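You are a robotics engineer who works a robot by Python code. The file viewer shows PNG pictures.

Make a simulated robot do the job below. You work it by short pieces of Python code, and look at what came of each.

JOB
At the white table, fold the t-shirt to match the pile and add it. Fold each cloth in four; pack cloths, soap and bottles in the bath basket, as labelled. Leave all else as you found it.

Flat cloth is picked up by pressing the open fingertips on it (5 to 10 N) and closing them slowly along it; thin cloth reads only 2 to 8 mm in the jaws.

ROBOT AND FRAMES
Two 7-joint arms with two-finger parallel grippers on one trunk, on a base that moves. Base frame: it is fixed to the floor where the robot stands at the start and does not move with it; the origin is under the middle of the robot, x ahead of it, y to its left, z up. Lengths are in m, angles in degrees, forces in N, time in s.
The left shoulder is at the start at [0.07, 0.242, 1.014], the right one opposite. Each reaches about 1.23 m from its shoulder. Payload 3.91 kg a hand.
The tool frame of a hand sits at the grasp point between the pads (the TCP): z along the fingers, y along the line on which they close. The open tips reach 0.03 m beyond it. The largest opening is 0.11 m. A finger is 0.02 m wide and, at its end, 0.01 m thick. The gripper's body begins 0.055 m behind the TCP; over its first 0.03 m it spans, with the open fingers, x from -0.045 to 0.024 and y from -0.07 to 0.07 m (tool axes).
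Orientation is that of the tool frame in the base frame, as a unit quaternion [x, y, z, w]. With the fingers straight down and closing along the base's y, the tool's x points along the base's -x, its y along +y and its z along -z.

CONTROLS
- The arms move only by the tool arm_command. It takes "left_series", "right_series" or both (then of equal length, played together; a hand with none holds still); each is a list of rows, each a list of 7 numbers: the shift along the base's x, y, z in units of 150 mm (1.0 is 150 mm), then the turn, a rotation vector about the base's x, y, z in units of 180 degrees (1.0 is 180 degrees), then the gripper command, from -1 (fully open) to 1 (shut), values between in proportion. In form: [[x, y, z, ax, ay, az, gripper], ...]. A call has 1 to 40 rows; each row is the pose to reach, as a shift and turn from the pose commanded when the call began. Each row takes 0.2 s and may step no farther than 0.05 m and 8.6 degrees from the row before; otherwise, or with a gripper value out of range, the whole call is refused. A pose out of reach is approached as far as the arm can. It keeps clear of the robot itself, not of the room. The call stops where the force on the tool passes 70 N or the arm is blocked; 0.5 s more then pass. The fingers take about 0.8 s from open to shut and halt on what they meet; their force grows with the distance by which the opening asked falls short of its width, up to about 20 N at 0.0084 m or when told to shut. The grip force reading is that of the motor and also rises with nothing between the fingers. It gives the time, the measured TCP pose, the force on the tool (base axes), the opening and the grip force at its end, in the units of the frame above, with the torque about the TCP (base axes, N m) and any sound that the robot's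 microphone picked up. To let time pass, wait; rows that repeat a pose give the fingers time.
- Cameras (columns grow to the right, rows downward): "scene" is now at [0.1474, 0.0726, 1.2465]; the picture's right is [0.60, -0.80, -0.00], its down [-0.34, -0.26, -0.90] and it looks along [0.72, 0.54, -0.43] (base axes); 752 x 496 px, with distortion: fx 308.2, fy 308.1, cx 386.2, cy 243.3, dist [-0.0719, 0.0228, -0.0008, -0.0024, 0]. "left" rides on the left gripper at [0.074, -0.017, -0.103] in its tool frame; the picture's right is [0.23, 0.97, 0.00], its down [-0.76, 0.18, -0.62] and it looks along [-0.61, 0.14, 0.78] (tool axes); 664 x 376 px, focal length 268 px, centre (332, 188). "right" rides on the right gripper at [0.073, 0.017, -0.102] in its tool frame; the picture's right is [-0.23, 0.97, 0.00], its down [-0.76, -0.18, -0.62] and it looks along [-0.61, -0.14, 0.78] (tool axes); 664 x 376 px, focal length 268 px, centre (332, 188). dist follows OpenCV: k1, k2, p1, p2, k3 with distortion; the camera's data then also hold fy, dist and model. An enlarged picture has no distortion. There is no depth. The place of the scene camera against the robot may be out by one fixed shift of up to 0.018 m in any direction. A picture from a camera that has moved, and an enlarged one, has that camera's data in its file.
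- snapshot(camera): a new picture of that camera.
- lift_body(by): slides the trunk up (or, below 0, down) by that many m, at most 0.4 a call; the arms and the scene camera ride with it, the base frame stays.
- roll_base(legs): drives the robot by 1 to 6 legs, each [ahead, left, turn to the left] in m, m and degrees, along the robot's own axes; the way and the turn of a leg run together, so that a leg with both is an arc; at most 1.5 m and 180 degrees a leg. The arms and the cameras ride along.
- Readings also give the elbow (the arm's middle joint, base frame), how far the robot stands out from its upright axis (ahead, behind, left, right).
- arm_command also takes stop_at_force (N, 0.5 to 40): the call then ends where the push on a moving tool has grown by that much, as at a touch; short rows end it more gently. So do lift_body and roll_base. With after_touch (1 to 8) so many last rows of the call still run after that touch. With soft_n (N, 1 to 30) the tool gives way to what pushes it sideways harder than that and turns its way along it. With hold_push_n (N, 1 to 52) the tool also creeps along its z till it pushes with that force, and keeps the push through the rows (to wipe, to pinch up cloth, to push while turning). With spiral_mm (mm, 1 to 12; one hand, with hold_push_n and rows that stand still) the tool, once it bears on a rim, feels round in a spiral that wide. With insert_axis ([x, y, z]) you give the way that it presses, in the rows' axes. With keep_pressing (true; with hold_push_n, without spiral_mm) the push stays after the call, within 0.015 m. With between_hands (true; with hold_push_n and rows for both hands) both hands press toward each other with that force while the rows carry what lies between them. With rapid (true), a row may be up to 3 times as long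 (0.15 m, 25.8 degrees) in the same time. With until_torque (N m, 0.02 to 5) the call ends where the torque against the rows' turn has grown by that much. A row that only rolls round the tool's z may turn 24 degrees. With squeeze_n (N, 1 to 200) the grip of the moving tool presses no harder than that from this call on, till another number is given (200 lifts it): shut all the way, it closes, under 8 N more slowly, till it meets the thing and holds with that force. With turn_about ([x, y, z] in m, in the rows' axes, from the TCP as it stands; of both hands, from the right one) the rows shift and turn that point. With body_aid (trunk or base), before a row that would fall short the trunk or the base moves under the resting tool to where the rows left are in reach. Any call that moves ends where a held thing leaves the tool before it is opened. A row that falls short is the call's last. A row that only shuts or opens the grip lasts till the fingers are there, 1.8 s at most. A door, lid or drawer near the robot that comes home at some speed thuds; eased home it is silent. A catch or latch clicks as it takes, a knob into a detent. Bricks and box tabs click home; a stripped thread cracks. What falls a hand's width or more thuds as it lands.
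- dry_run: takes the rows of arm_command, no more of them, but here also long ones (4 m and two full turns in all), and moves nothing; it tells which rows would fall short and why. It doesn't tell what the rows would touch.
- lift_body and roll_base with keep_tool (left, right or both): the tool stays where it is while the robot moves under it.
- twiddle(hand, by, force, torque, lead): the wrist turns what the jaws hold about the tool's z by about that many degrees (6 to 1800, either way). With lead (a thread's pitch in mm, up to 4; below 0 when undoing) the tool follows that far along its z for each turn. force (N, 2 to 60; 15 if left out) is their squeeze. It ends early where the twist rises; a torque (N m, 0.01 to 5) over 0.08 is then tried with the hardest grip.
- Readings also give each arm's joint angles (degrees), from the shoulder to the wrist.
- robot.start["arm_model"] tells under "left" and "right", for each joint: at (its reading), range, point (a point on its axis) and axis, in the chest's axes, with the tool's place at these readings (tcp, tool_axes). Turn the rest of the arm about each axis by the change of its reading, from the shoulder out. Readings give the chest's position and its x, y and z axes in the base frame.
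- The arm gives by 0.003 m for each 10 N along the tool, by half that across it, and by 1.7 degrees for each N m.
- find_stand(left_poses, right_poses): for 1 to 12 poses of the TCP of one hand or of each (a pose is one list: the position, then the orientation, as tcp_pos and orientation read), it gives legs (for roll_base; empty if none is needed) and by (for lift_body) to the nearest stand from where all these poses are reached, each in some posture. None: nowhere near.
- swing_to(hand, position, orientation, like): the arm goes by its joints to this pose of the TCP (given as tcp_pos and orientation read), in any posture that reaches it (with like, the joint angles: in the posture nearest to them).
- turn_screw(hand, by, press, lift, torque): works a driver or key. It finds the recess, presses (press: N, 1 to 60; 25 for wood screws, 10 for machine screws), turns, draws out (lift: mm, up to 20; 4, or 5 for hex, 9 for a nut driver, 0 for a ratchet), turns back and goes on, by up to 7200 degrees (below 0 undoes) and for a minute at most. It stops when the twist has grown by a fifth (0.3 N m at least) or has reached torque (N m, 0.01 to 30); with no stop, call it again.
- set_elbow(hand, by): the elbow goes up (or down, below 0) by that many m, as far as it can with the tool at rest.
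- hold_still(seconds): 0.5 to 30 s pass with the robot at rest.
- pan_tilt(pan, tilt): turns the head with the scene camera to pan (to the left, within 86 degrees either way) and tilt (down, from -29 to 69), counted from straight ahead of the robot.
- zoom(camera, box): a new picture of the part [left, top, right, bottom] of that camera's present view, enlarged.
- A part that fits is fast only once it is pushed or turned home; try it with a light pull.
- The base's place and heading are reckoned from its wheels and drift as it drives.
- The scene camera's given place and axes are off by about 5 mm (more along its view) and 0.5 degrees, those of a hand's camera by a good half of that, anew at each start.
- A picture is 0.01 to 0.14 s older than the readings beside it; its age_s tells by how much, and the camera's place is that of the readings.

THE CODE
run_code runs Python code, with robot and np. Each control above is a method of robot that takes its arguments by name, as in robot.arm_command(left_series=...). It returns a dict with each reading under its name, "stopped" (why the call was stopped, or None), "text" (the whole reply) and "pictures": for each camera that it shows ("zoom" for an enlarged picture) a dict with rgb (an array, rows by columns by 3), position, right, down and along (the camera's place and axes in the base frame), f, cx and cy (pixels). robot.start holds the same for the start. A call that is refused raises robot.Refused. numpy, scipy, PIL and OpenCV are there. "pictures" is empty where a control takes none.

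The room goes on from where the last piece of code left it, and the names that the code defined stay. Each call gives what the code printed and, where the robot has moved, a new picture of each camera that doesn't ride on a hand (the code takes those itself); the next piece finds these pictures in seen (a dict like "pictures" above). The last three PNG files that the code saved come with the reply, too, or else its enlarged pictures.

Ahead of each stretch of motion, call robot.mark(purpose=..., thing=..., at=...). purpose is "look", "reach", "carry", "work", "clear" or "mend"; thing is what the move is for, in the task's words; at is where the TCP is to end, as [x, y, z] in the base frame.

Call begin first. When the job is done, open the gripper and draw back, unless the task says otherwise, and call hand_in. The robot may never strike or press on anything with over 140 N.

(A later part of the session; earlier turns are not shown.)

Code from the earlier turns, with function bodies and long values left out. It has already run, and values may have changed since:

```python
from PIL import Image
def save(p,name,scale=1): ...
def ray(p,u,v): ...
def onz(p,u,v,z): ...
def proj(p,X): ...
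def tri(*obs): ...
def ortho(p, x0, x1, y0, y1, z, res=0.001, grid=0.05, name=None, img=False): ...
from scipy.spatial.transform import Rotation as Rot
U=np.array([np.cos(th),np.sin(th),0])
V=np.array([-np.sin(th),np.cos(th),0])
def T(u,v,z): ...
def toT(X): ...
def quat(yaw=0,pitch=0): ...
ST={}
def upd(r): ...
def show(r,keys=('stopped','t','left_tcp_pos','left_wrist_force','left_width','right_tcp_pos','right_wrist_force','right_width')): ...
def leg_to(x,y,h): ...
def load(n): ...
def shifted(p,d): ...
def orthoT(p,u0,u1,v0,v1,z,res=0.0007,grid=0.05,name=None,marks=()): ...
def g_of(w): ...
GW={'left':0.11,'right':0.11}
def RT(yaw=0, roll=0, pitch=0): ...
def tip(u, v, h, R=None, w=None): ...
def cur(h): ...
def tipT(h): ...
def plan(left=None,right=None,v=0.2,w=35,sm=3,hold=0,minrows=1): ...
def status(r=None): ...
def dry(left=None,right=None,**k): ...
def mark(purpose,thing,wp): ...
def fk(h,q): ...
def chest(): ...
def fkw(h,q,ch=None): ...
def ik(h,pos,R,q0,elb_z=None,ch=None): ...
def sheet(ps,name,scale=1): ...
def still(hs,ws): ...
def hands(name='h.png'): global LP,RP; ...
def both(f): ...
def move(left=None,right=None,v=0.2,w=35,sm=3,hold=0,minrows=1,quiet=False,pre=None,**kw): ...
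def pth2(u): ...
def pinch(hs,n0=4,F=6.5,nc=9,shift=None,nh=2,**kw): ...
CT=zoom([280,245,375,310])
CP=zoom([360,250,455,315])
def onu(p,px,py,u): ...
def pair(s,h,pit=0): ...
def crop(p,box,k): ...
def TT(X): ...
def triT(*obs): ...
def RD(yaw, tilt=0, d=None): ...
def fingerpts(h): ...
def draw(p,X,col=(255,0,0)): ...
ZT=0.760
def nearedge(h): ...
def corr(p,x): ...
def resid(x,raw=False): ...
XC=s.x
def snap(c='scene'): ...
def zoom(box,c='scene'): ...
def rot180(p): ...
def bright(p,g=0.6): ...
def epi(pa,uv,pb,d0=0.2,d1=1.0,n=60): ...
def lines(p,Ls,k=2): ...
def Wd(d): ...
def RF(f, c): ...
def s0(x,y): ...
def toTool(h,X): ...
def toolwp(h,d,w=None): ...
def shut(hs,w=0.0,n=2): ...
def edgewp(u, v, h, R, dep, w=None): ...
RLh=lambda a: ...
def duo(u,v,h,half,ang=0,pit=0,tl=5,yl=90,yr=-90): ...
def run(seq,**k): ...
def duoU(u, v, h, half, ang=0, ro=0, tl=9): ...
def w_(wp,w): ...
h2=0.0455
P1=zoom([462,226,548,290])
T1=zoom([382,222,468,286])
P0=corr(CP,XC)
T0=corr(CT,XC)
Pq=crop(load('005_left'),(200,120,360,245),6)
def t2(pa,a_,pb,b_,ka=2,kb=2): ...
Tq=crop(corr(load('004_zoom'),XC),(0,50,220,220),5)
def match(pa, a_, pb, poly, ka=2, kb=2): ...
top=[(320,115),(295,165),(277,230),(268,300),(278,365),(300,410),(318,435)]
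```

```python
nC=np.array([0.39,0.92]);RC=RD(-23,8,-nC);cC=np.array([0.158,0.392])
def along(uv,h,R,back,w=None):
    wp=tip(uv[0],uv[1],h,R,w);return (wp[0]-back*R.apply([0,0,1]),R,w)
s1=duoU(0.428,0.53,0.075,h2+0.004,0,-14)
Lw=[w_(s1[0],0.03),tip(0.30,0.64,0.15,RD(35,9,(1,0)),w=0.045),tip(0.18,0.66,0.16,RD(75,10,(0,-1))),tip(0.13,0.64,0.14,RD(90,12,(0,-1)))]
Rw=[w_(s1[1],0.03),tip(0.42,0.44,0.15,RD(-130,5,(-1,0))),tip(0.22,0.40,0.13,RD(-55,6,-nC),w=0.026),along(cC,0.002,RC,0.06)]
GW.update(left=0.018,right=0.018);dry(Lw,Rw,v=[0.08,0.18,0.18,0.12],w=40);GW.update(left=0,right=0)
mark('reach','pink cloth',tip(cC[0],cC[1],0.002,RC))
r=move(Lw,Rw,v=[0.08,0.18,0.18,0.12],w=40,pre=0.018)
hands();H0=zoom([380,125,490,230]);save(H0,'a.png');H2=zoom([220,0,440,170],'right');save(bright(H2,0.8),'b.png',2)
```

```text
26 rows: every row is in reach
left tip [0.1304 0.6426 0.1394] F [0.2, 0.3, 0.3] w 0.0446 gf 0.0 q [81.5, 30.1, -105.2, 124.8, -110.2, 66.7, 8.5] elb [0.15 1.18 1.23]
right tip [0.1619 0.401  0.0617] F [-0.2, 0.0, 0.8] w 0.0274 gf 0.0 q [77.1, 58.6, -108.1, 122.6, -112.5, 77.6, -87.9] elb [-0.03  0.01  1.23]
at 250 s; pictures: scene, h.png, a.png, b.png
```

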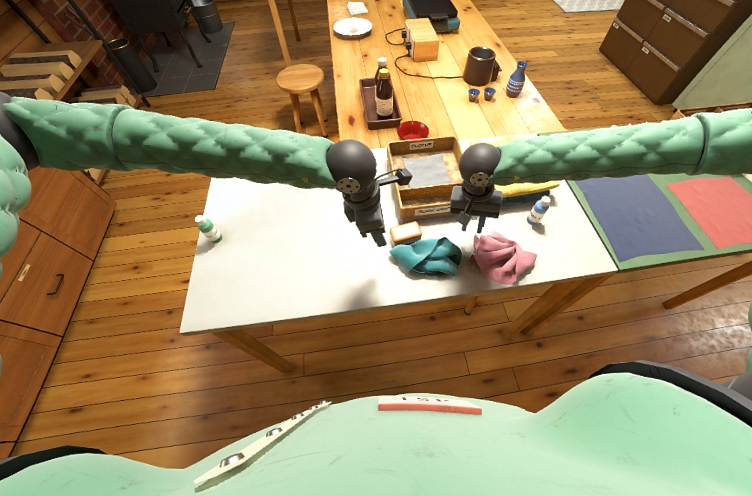

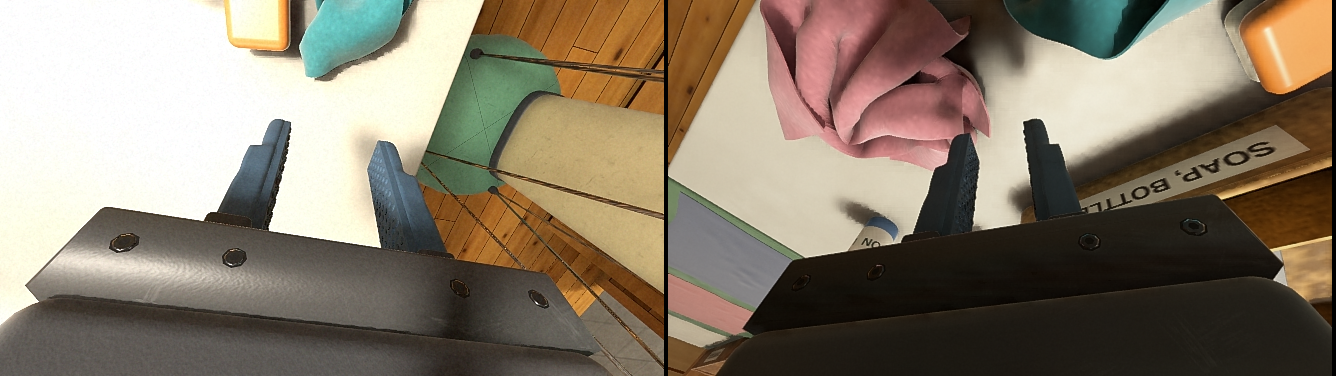

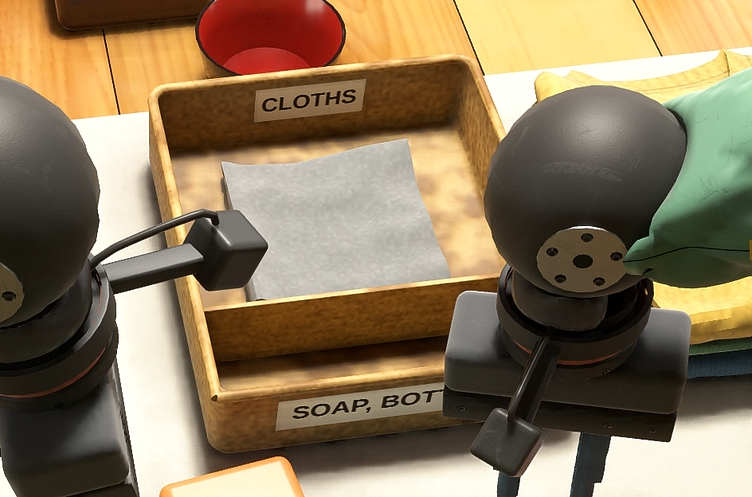

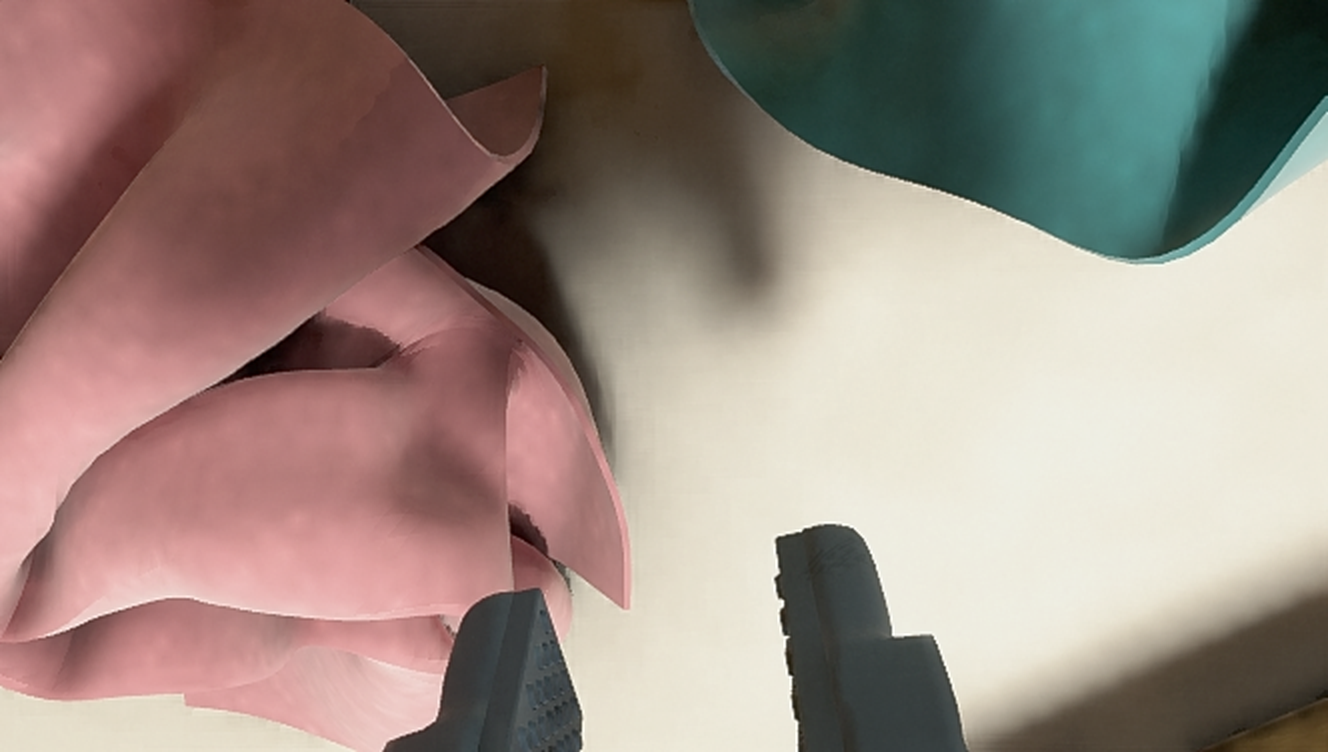

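```python
print(t2(P1,(286,128),H2,(628,608)),t2(P1,(194,538),H2,(544,66)))
def foot(wp,w):
    p,R,_=wp;out=[]
    for s in(1,-1): out.append(np.array([p+R.apply([x,s*y,0.03]) for x,y in[(-.01,w/2),(.01,w/2),(.01,w/2+.01),(-.01,w/2+.01),(-.01,w/2)]]))
    return out
Ls=foot(tip(cC[0],cC[1],0.002,RC),0.026)+foot(along(cC,0.002,RC,0.021),0.026)
Image.fromarray(lines(bright(H2,0.8),Ls)).save('a.png')
```

```text
(array([0.1636, 0.3862, 0.0346]), [0.0005, 0.0005]) (array([0.1019, 0.4134, 0.0049]), [0.0002, 0.0002])
at 250 s; pictures: a.png
```

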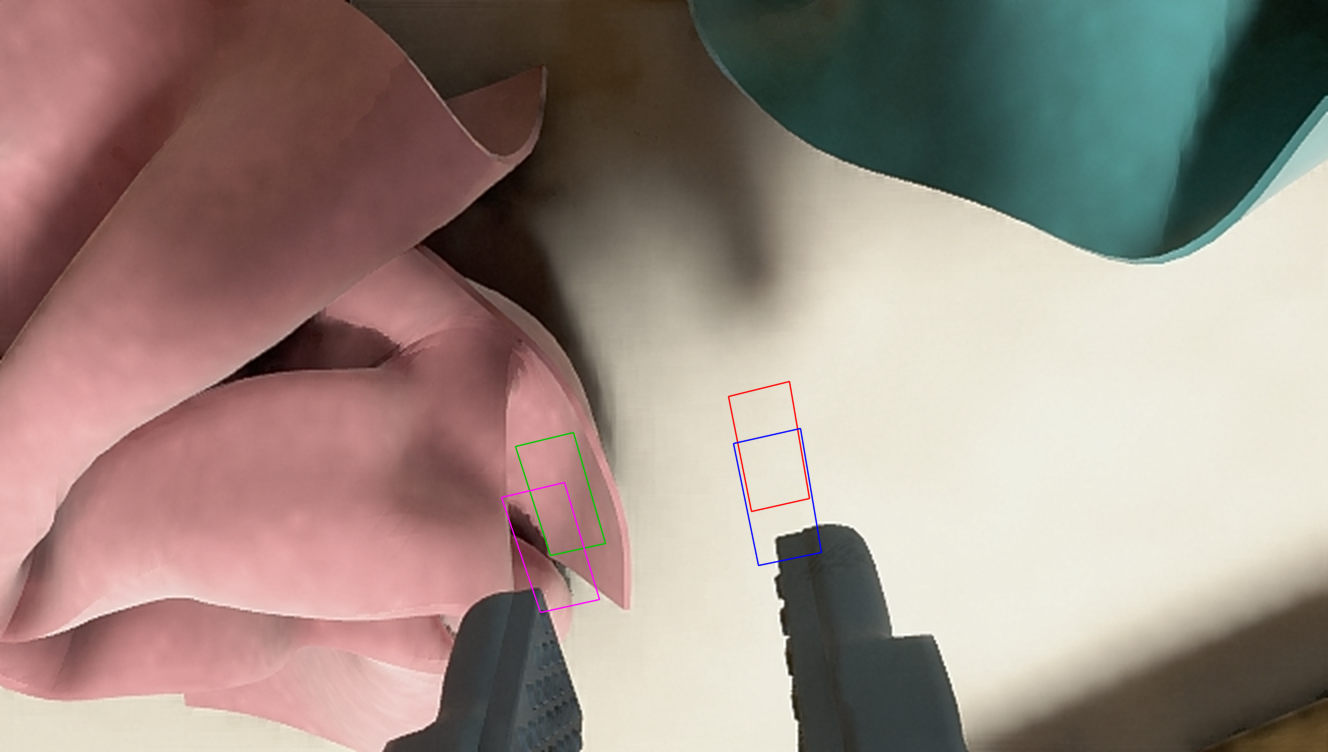

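```python
cC=np.array([0.153,0.394])
r=move(None,[along(cC,0.002,RC,0.035,0.026),along(cC,0.002,RC,0.007)],v=0.06,sm=2)
b1=zoom([220,40,440,200],'right')
r=pinch(['right'],n0=3,F=3,nc=4,shift=-0.011*Wd((nC[0],nC[1],0)),nh=1)
b2=zoom([220,40,440,200],'right');sheet([bright(b1,.8),bright(b2,.8)],'a.png')
```

```text
left tip [0.1304 0.6426 0.1393] F [0.2, 0.0, -0.4] w 0.0446 gf 0.1 q [81.5, 30.1, -105.3, 124.7, -110.2, 66.7, 8.5] elb [0.15 1.18 1.23]
right tip [0.1532 0.3943 0.0086] F [0.1, 0.4, 0.8] w 0.0274 gf 0.0 q [73.0, 57.8, -109.4, 119.9, -116.6, 74.2, -87.8] elb [-0.04  0.01  1.21]
left tip [0.1304 0.6426 0.1393] F [0.2, 0.0, -0.2] w 0.0446 gf 0.0 q [81.5, 30.1, -105.3, 124.7, -110.2, 66.7, 8.5] elb [0.15 1.18 1.23]
right tip [0.1495 0.3841 0.0064] F [-0.5, 1.1, 2.9] w 0.0022 gf 16.9 q [72.8, 58.9, -109.6, 120.2, -117.3, 73.8, -88.4] elb [-0.04  0.01  1.21]
at 254 s; pictures: scene, a.png
```

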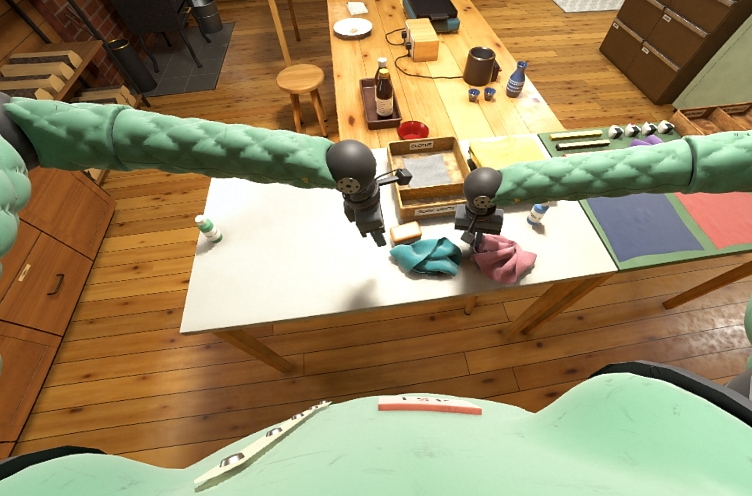

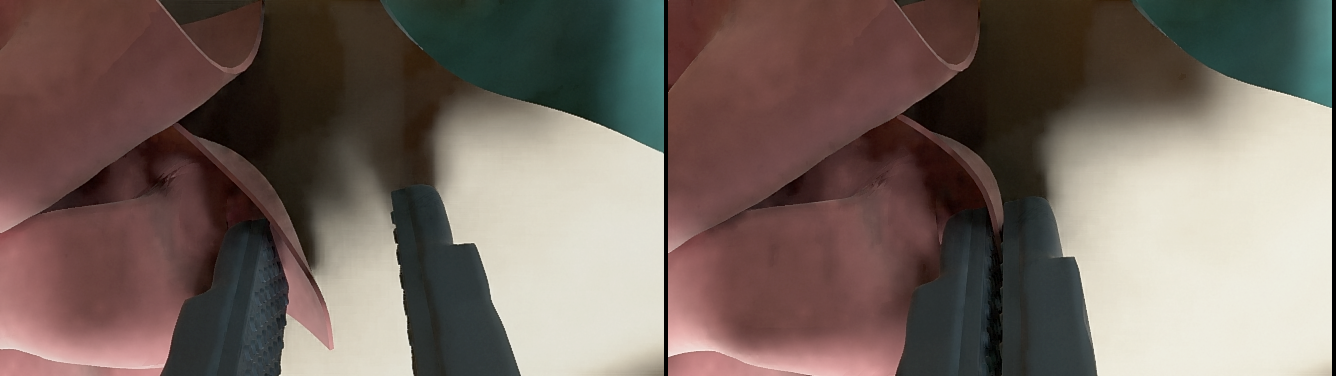

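```python
mark('work','pink cloth',tip(0.14,0.265,0.11))
r=move(None,[tip(0.15,0.38,0.035,RC),tip(0.14,0.265,0.11,RT(yaw=-90,roll=12))],v=[0.05,0.1],w=38)
P1=zoom([455,215,555,295]);save(bright(P1,0.7),'a.png',2);H2=zoom([180,0,480,200],'right');save(bright(H2,0.8),'b.png',2)
```

```text
left tip [0.1304 0.6426 0.1393] F [0.4, 0.3, 0.1] w 0.0446 gf 0.1 q [81.5, 30.3, -105.3, 124.6, -110.1, 66.5, 8.2] elb [0.15 1.18 1.23]
right tip [0.1397 0.265  0.1093] F [-0.2, 2.1, 0.3] w 0.0022 gf 17.0 q [71.4, 81.6, -97.3, 122.7, -97.4, 61.8, -49.8] elb [-0.23 -0.08  1.27]
at 257 s; pictures: scene, a.png, b.png
```

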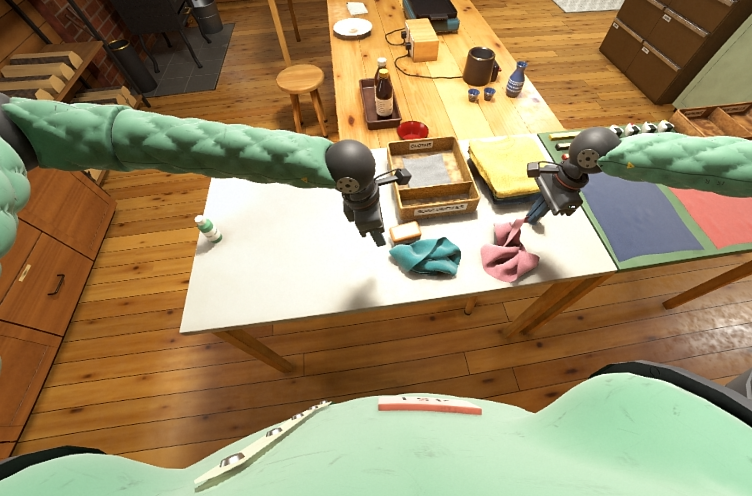

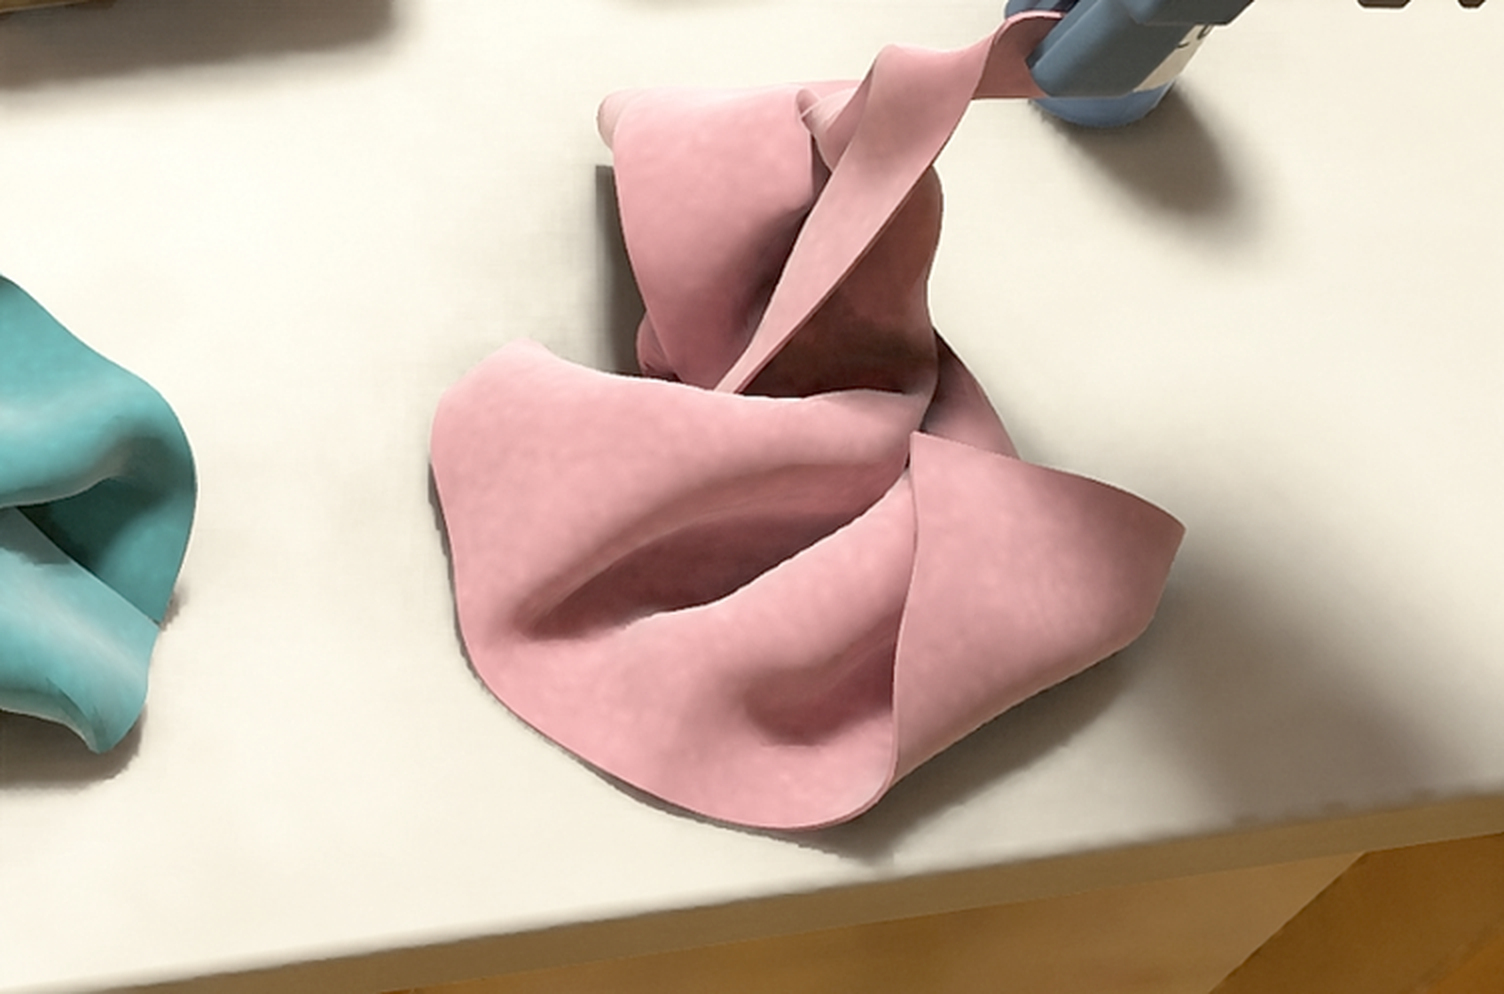

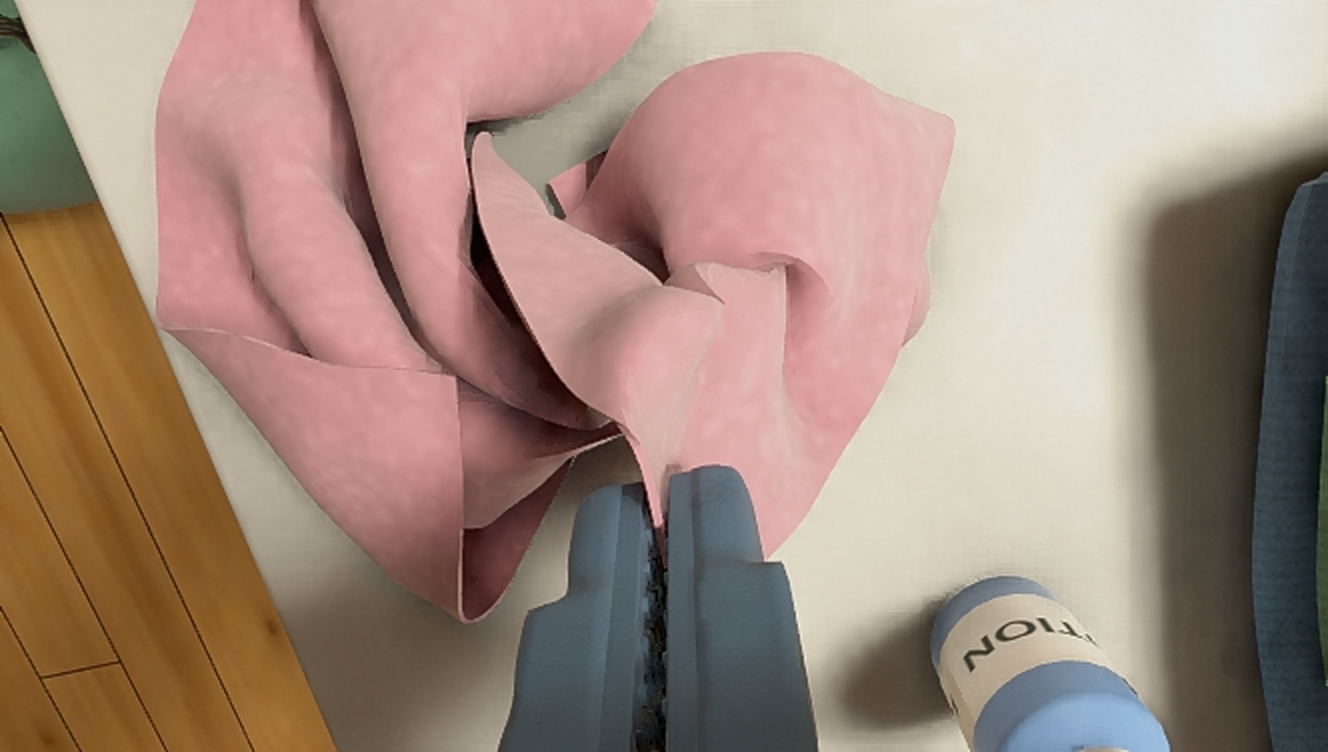

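```python
Rh=RT(yaw=0,pitch=42,roll=-14)
Rw=[tip(0.13,0.31,0.27,RT(yaw=-60,pitch=10)),tip(0.20,0.36,0.44,RT(yaw=-25,pitch=28)),tip(0.32,0.72,0.44,Rh)]
Lw=[tip(0.17,0.80,0.2,RLh(35)),tip(0.24,0.92,0.24,RLh(62)),tip(0.28,0.96,0.22,RLh(78),w=0.045)]
dry(Lw,Rw,v=0.14,w=30)
mark('carry','pink cloth',Rw[-1])
r=move(Lw,Rw,v=0.14,w=30,sm=4,hold=4)
H0=zoom([260,50,410,230]);save(bright(H0,0.7),'a.png',2);H1=zoom([200,0,460,190],'left');save(bright(H1,0.8),'b.png',2)
```

```text
29 rows: every row is in reach
left tip [0.2793 0.9597 0.22  ] F [0.1, -0.1, -0.4] w 0.0446 gf 0.0 q [54.6, 68.1, -76.7, 103.5, -20.5, 51.9, -101.3] elb [-0.13  1.43  1.18]
right tip [0.3205 0.7202 0.4399] F [-1.1, -1.8, -0.3] w 0.0022 gf 17.0 q [100.5, 25.0, -94.6, 120.5, -124.1, 100.0, -92.6] elb [0.16 0.26 1.4 ]
at 266 s; pictures: scene, a.png, b.png
```

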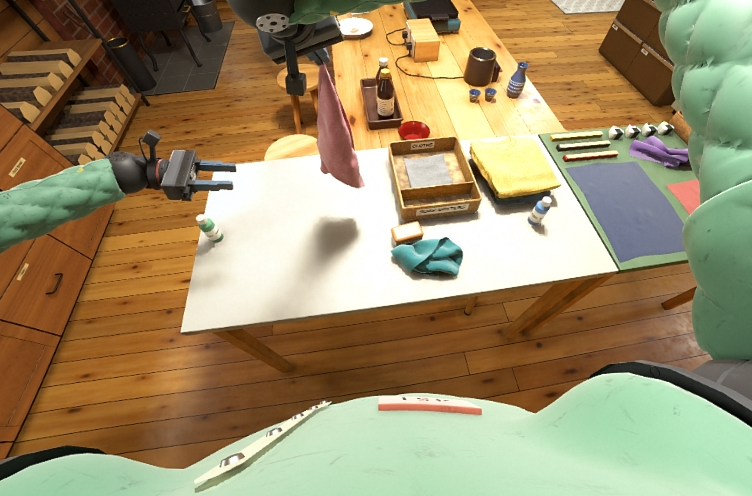

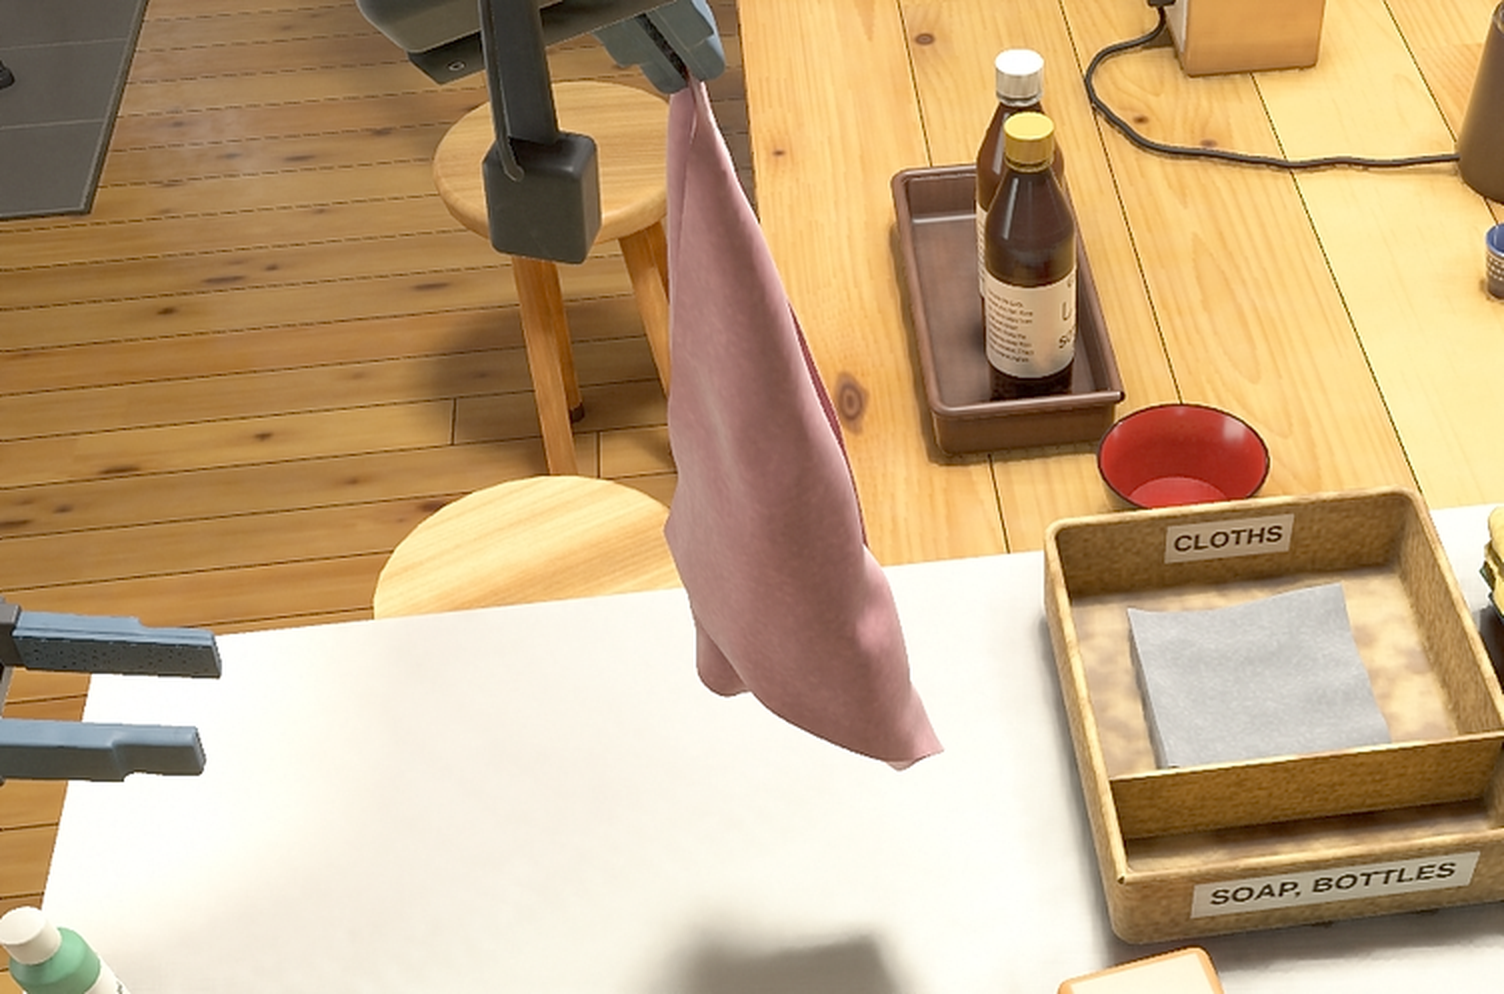

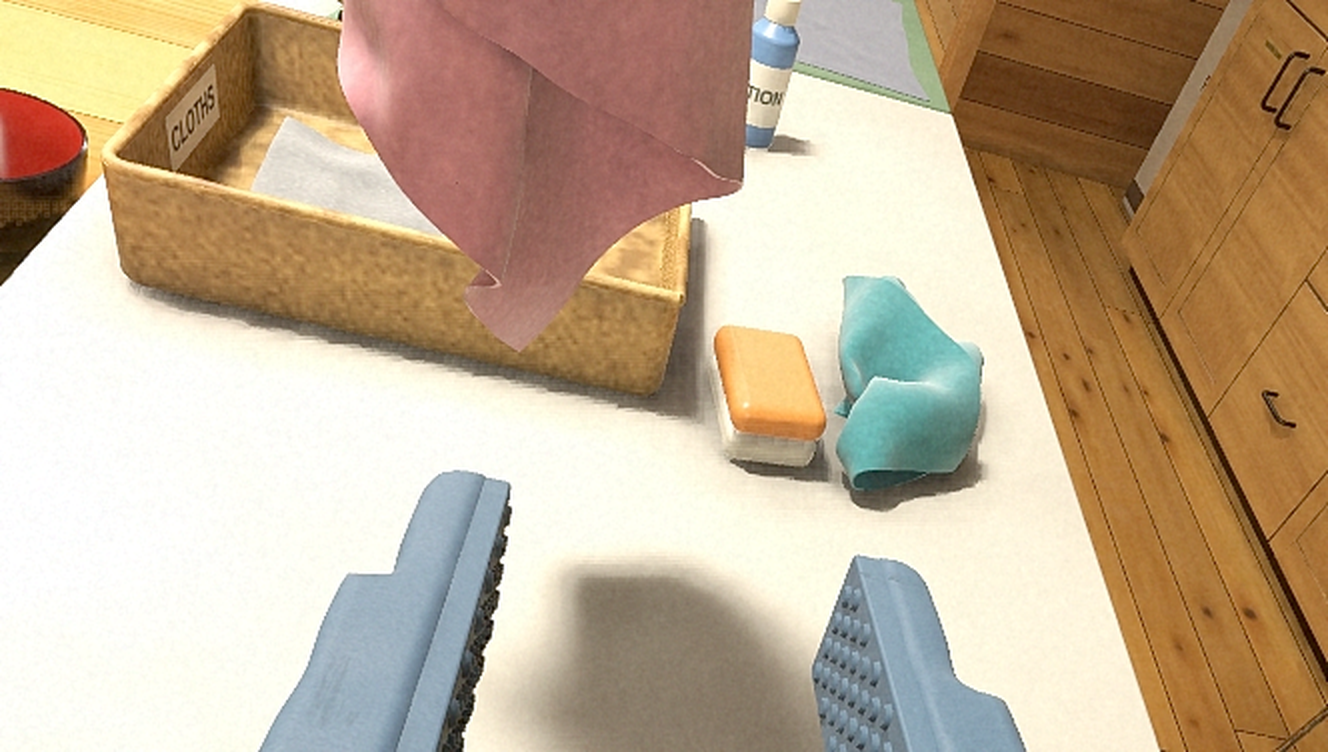

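```python
H0=zoom([305,125,375,195]);save(bright(H0,0.7),'a.png',1.5);H2=snap('right');save(bright(rot180(H2),0.8),'b.png',1.5)
p,R=cur('right')
for a_ in (45,60,75,90):
    Rn=Rot.from_euler('z',a_,degrees=True)*R
    wp=[tip(0.28,0.76,0.44,Rn)];print(a_,ik('right',wp[0][0],Rn,np.array(ST['right_joint angles']),1.3));dry(None,wp,w=30)
```

```text
45 (array([  88.,   33.,  -82.,  127., -127.,   77., -134.]), 0.0, 0.0, array([0.14, 0.19, 1.3 ]))
10 rows: every row is in reach
60 (array([  88.,   37.,  -82.,  126., -120.,   65., -151.]), 0.0, 0.0, array([0.12, 0.16, 1.3 ]))
13 rows: every row is in reach
75 (array([  88.,   39.,  -82.,  123., -108.,   57., -172.]), 0.0, 0.0, array([0.11, 0.14, 1.3 ]))
15 rows: every row is in reach
90 (array([ 139.,   20., -144.,  119., -164.,  -10., -100.]), 0.001, 0.2, array([0.03, 0.29, 1.68]))
17 rows: every row is in reach
at 267 s; pictures: scene, a.png, b.png
```

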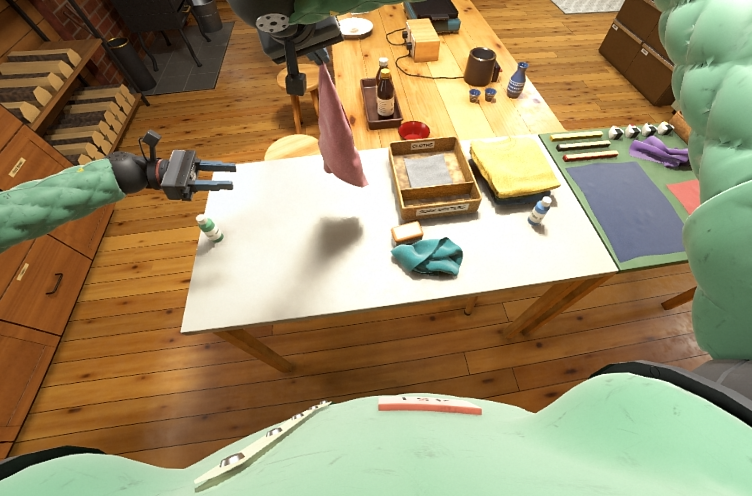

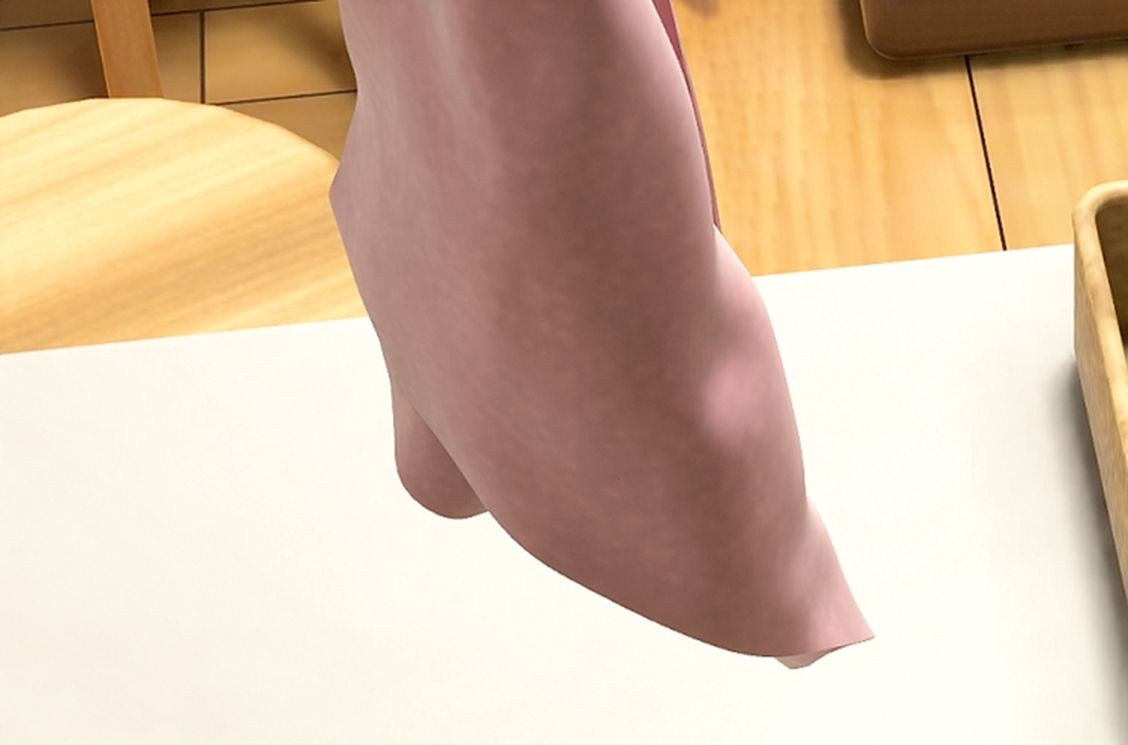

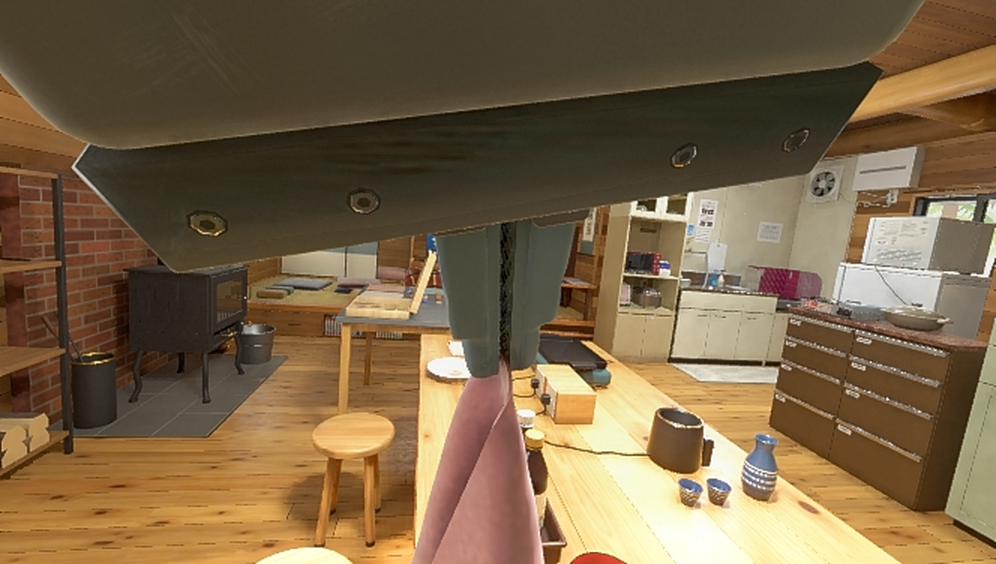

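```python
Rn=Rot.from_euler('z',65,degrees=True)*R
Rw=[tip(0.29,0.72,0.44,Rn)]
Rl=RF((-0.2,-0.97,-0.05),(-1,0.2,0));print(np.degrees((Rl*cur('left')[1].inv()).magnitude()))
Lw=[tip(0.32,0.90,0.235,Rl,w=0.045)]
dry(Lw,Rw,w=28)
mark('reach','pink cloth',Lw[-1])
r=move(Lw,Rw,w=28,sm=4,hold=5)
H0=zoom([270,100,390,220]);save(bright(H0,0.7),'a.png',2);H1=zoom([200,0,460,190],'left');save(bright(H1,0.8),'b.png',2)
```

```text
14.671792923516556
14 rows: every row is in reach
left tip [0.3201 0.8997 0.2352] F [-0.1, 0.0, -0.5] w 0.0446 gf 0.0 q [56.5, 57.1, -75.8, 93.4, -16.3, 65.0, -103.6] elb [-0.06  1.37  1.14]
right tip [0.2896 0.7196 0.4401] F [-0.9, -2.2, -2.6] w 0.0022 gf 17.2 q [99.7, 43.0, -94.2, 126.5, -111.8, 52.3, -157.3] elb [0.08 0.11 1.38]
at 271 s; pictures: scene, a.png, b.png
```

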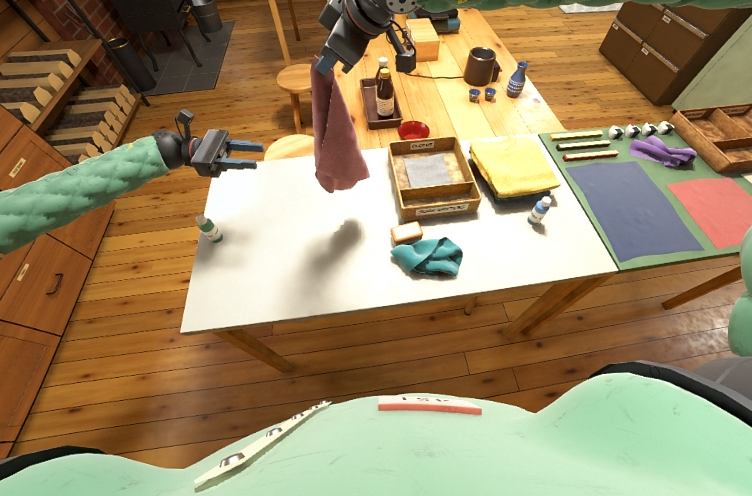

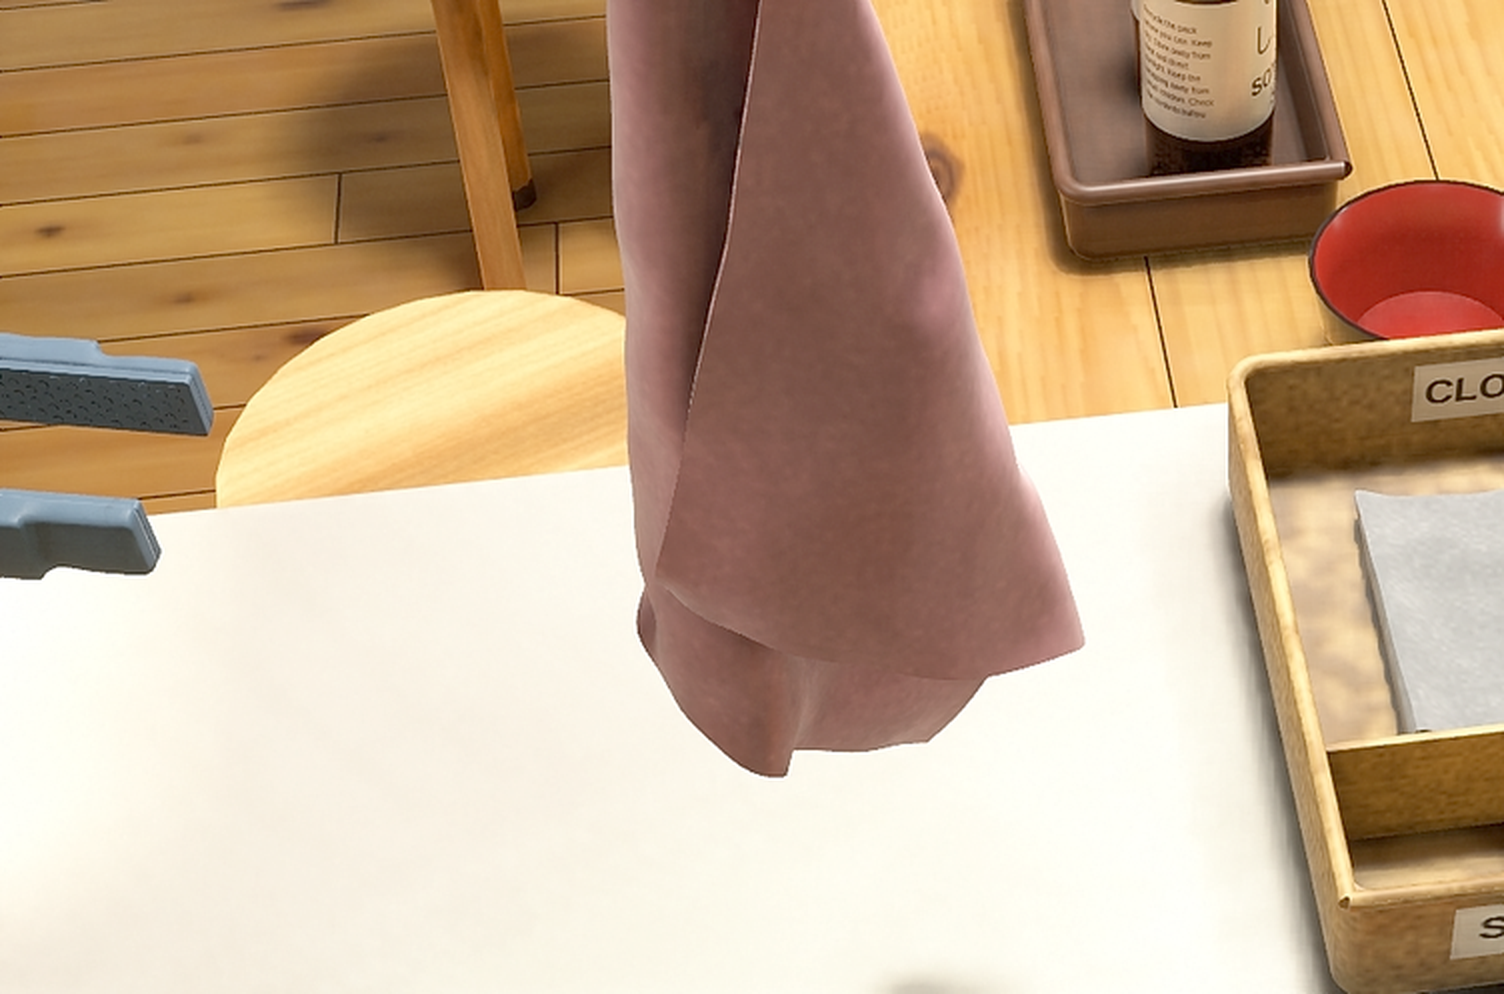

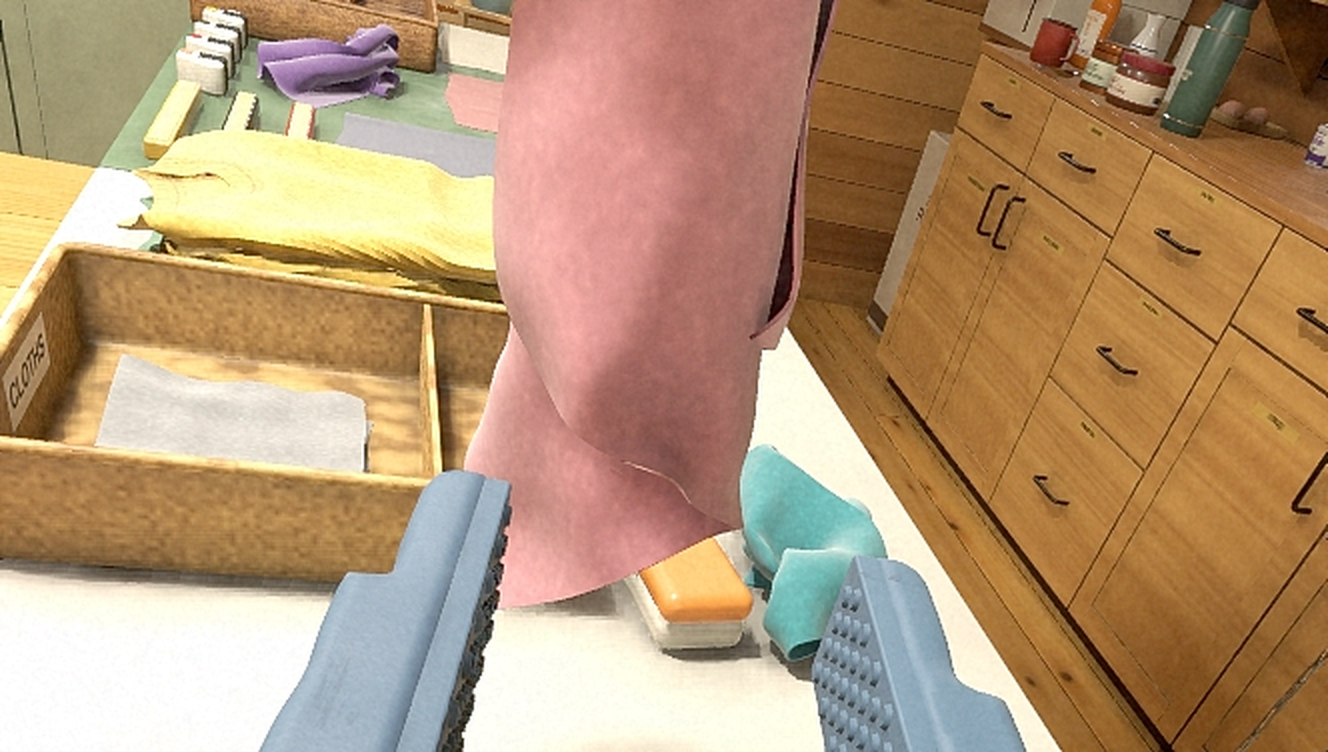

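```python
p,R=cur('right')
for sgn in (1,-1):
    Rn=R*Rot.from_euler('y',sgn*44,degrees=True);zz=Rn.apply([0,0,1]);print(sgn,zz@U,zz@V,zz[2])
    if zz[2]<-0.9: Rv=Rn
Rv=Rot.from_euler('z',5,degrees=True)*Rv
Rw=[tip(0.29,0.73,0.44,Rv)];print(ik('right',Rw[0][0],Rv,np.array(ST['right_joint angles']),1.38));dry(None,Rw,w=28)
mark('work','pink cloth',Rw[-1])
r=move(None,Rw,w=28,sm=4,hold=6)
H0=zoom([270,100,390,220]);save(bright(H0,0.7),'a.png',1.5);H1=zoom([200,0,460,190],'left');save(bright(H1,0.8),'b.png',1.5)
```

```text
1 0.20594006496827605 -0.13375572752087328 -0.9693802633622289
-1 0.43690375681576793 0.8970129517866671 -0.06695425010587086
(array([  98.,   24.,  -87.,  111.,  -94.,   99., -165.]), 0.0, 0.0, array([0.17, 0.26, 1.38]))
10 rows: every row is in reach
left tip [0.3201 0.8998 0.2352] F [-0.1, 0.1, -0.5] w 0.0446 gf 0.0 q [56.6, 57.1, -75.8, 93.6, -16.4, 64.8, -103.4] elb [-0.06  1.37  1.14]
right tip [0.2897 0.7303 0.4403] F [-0.1, -1.9, -0.5] w 0.0022 gf 16.9 q [111.3, 24.2, -101.3, 111.9, -86.6, 86.4, -164.2] elb [0.14 0.26 1.49]
at 276 s; pictures: scene, a.png, b.png
```

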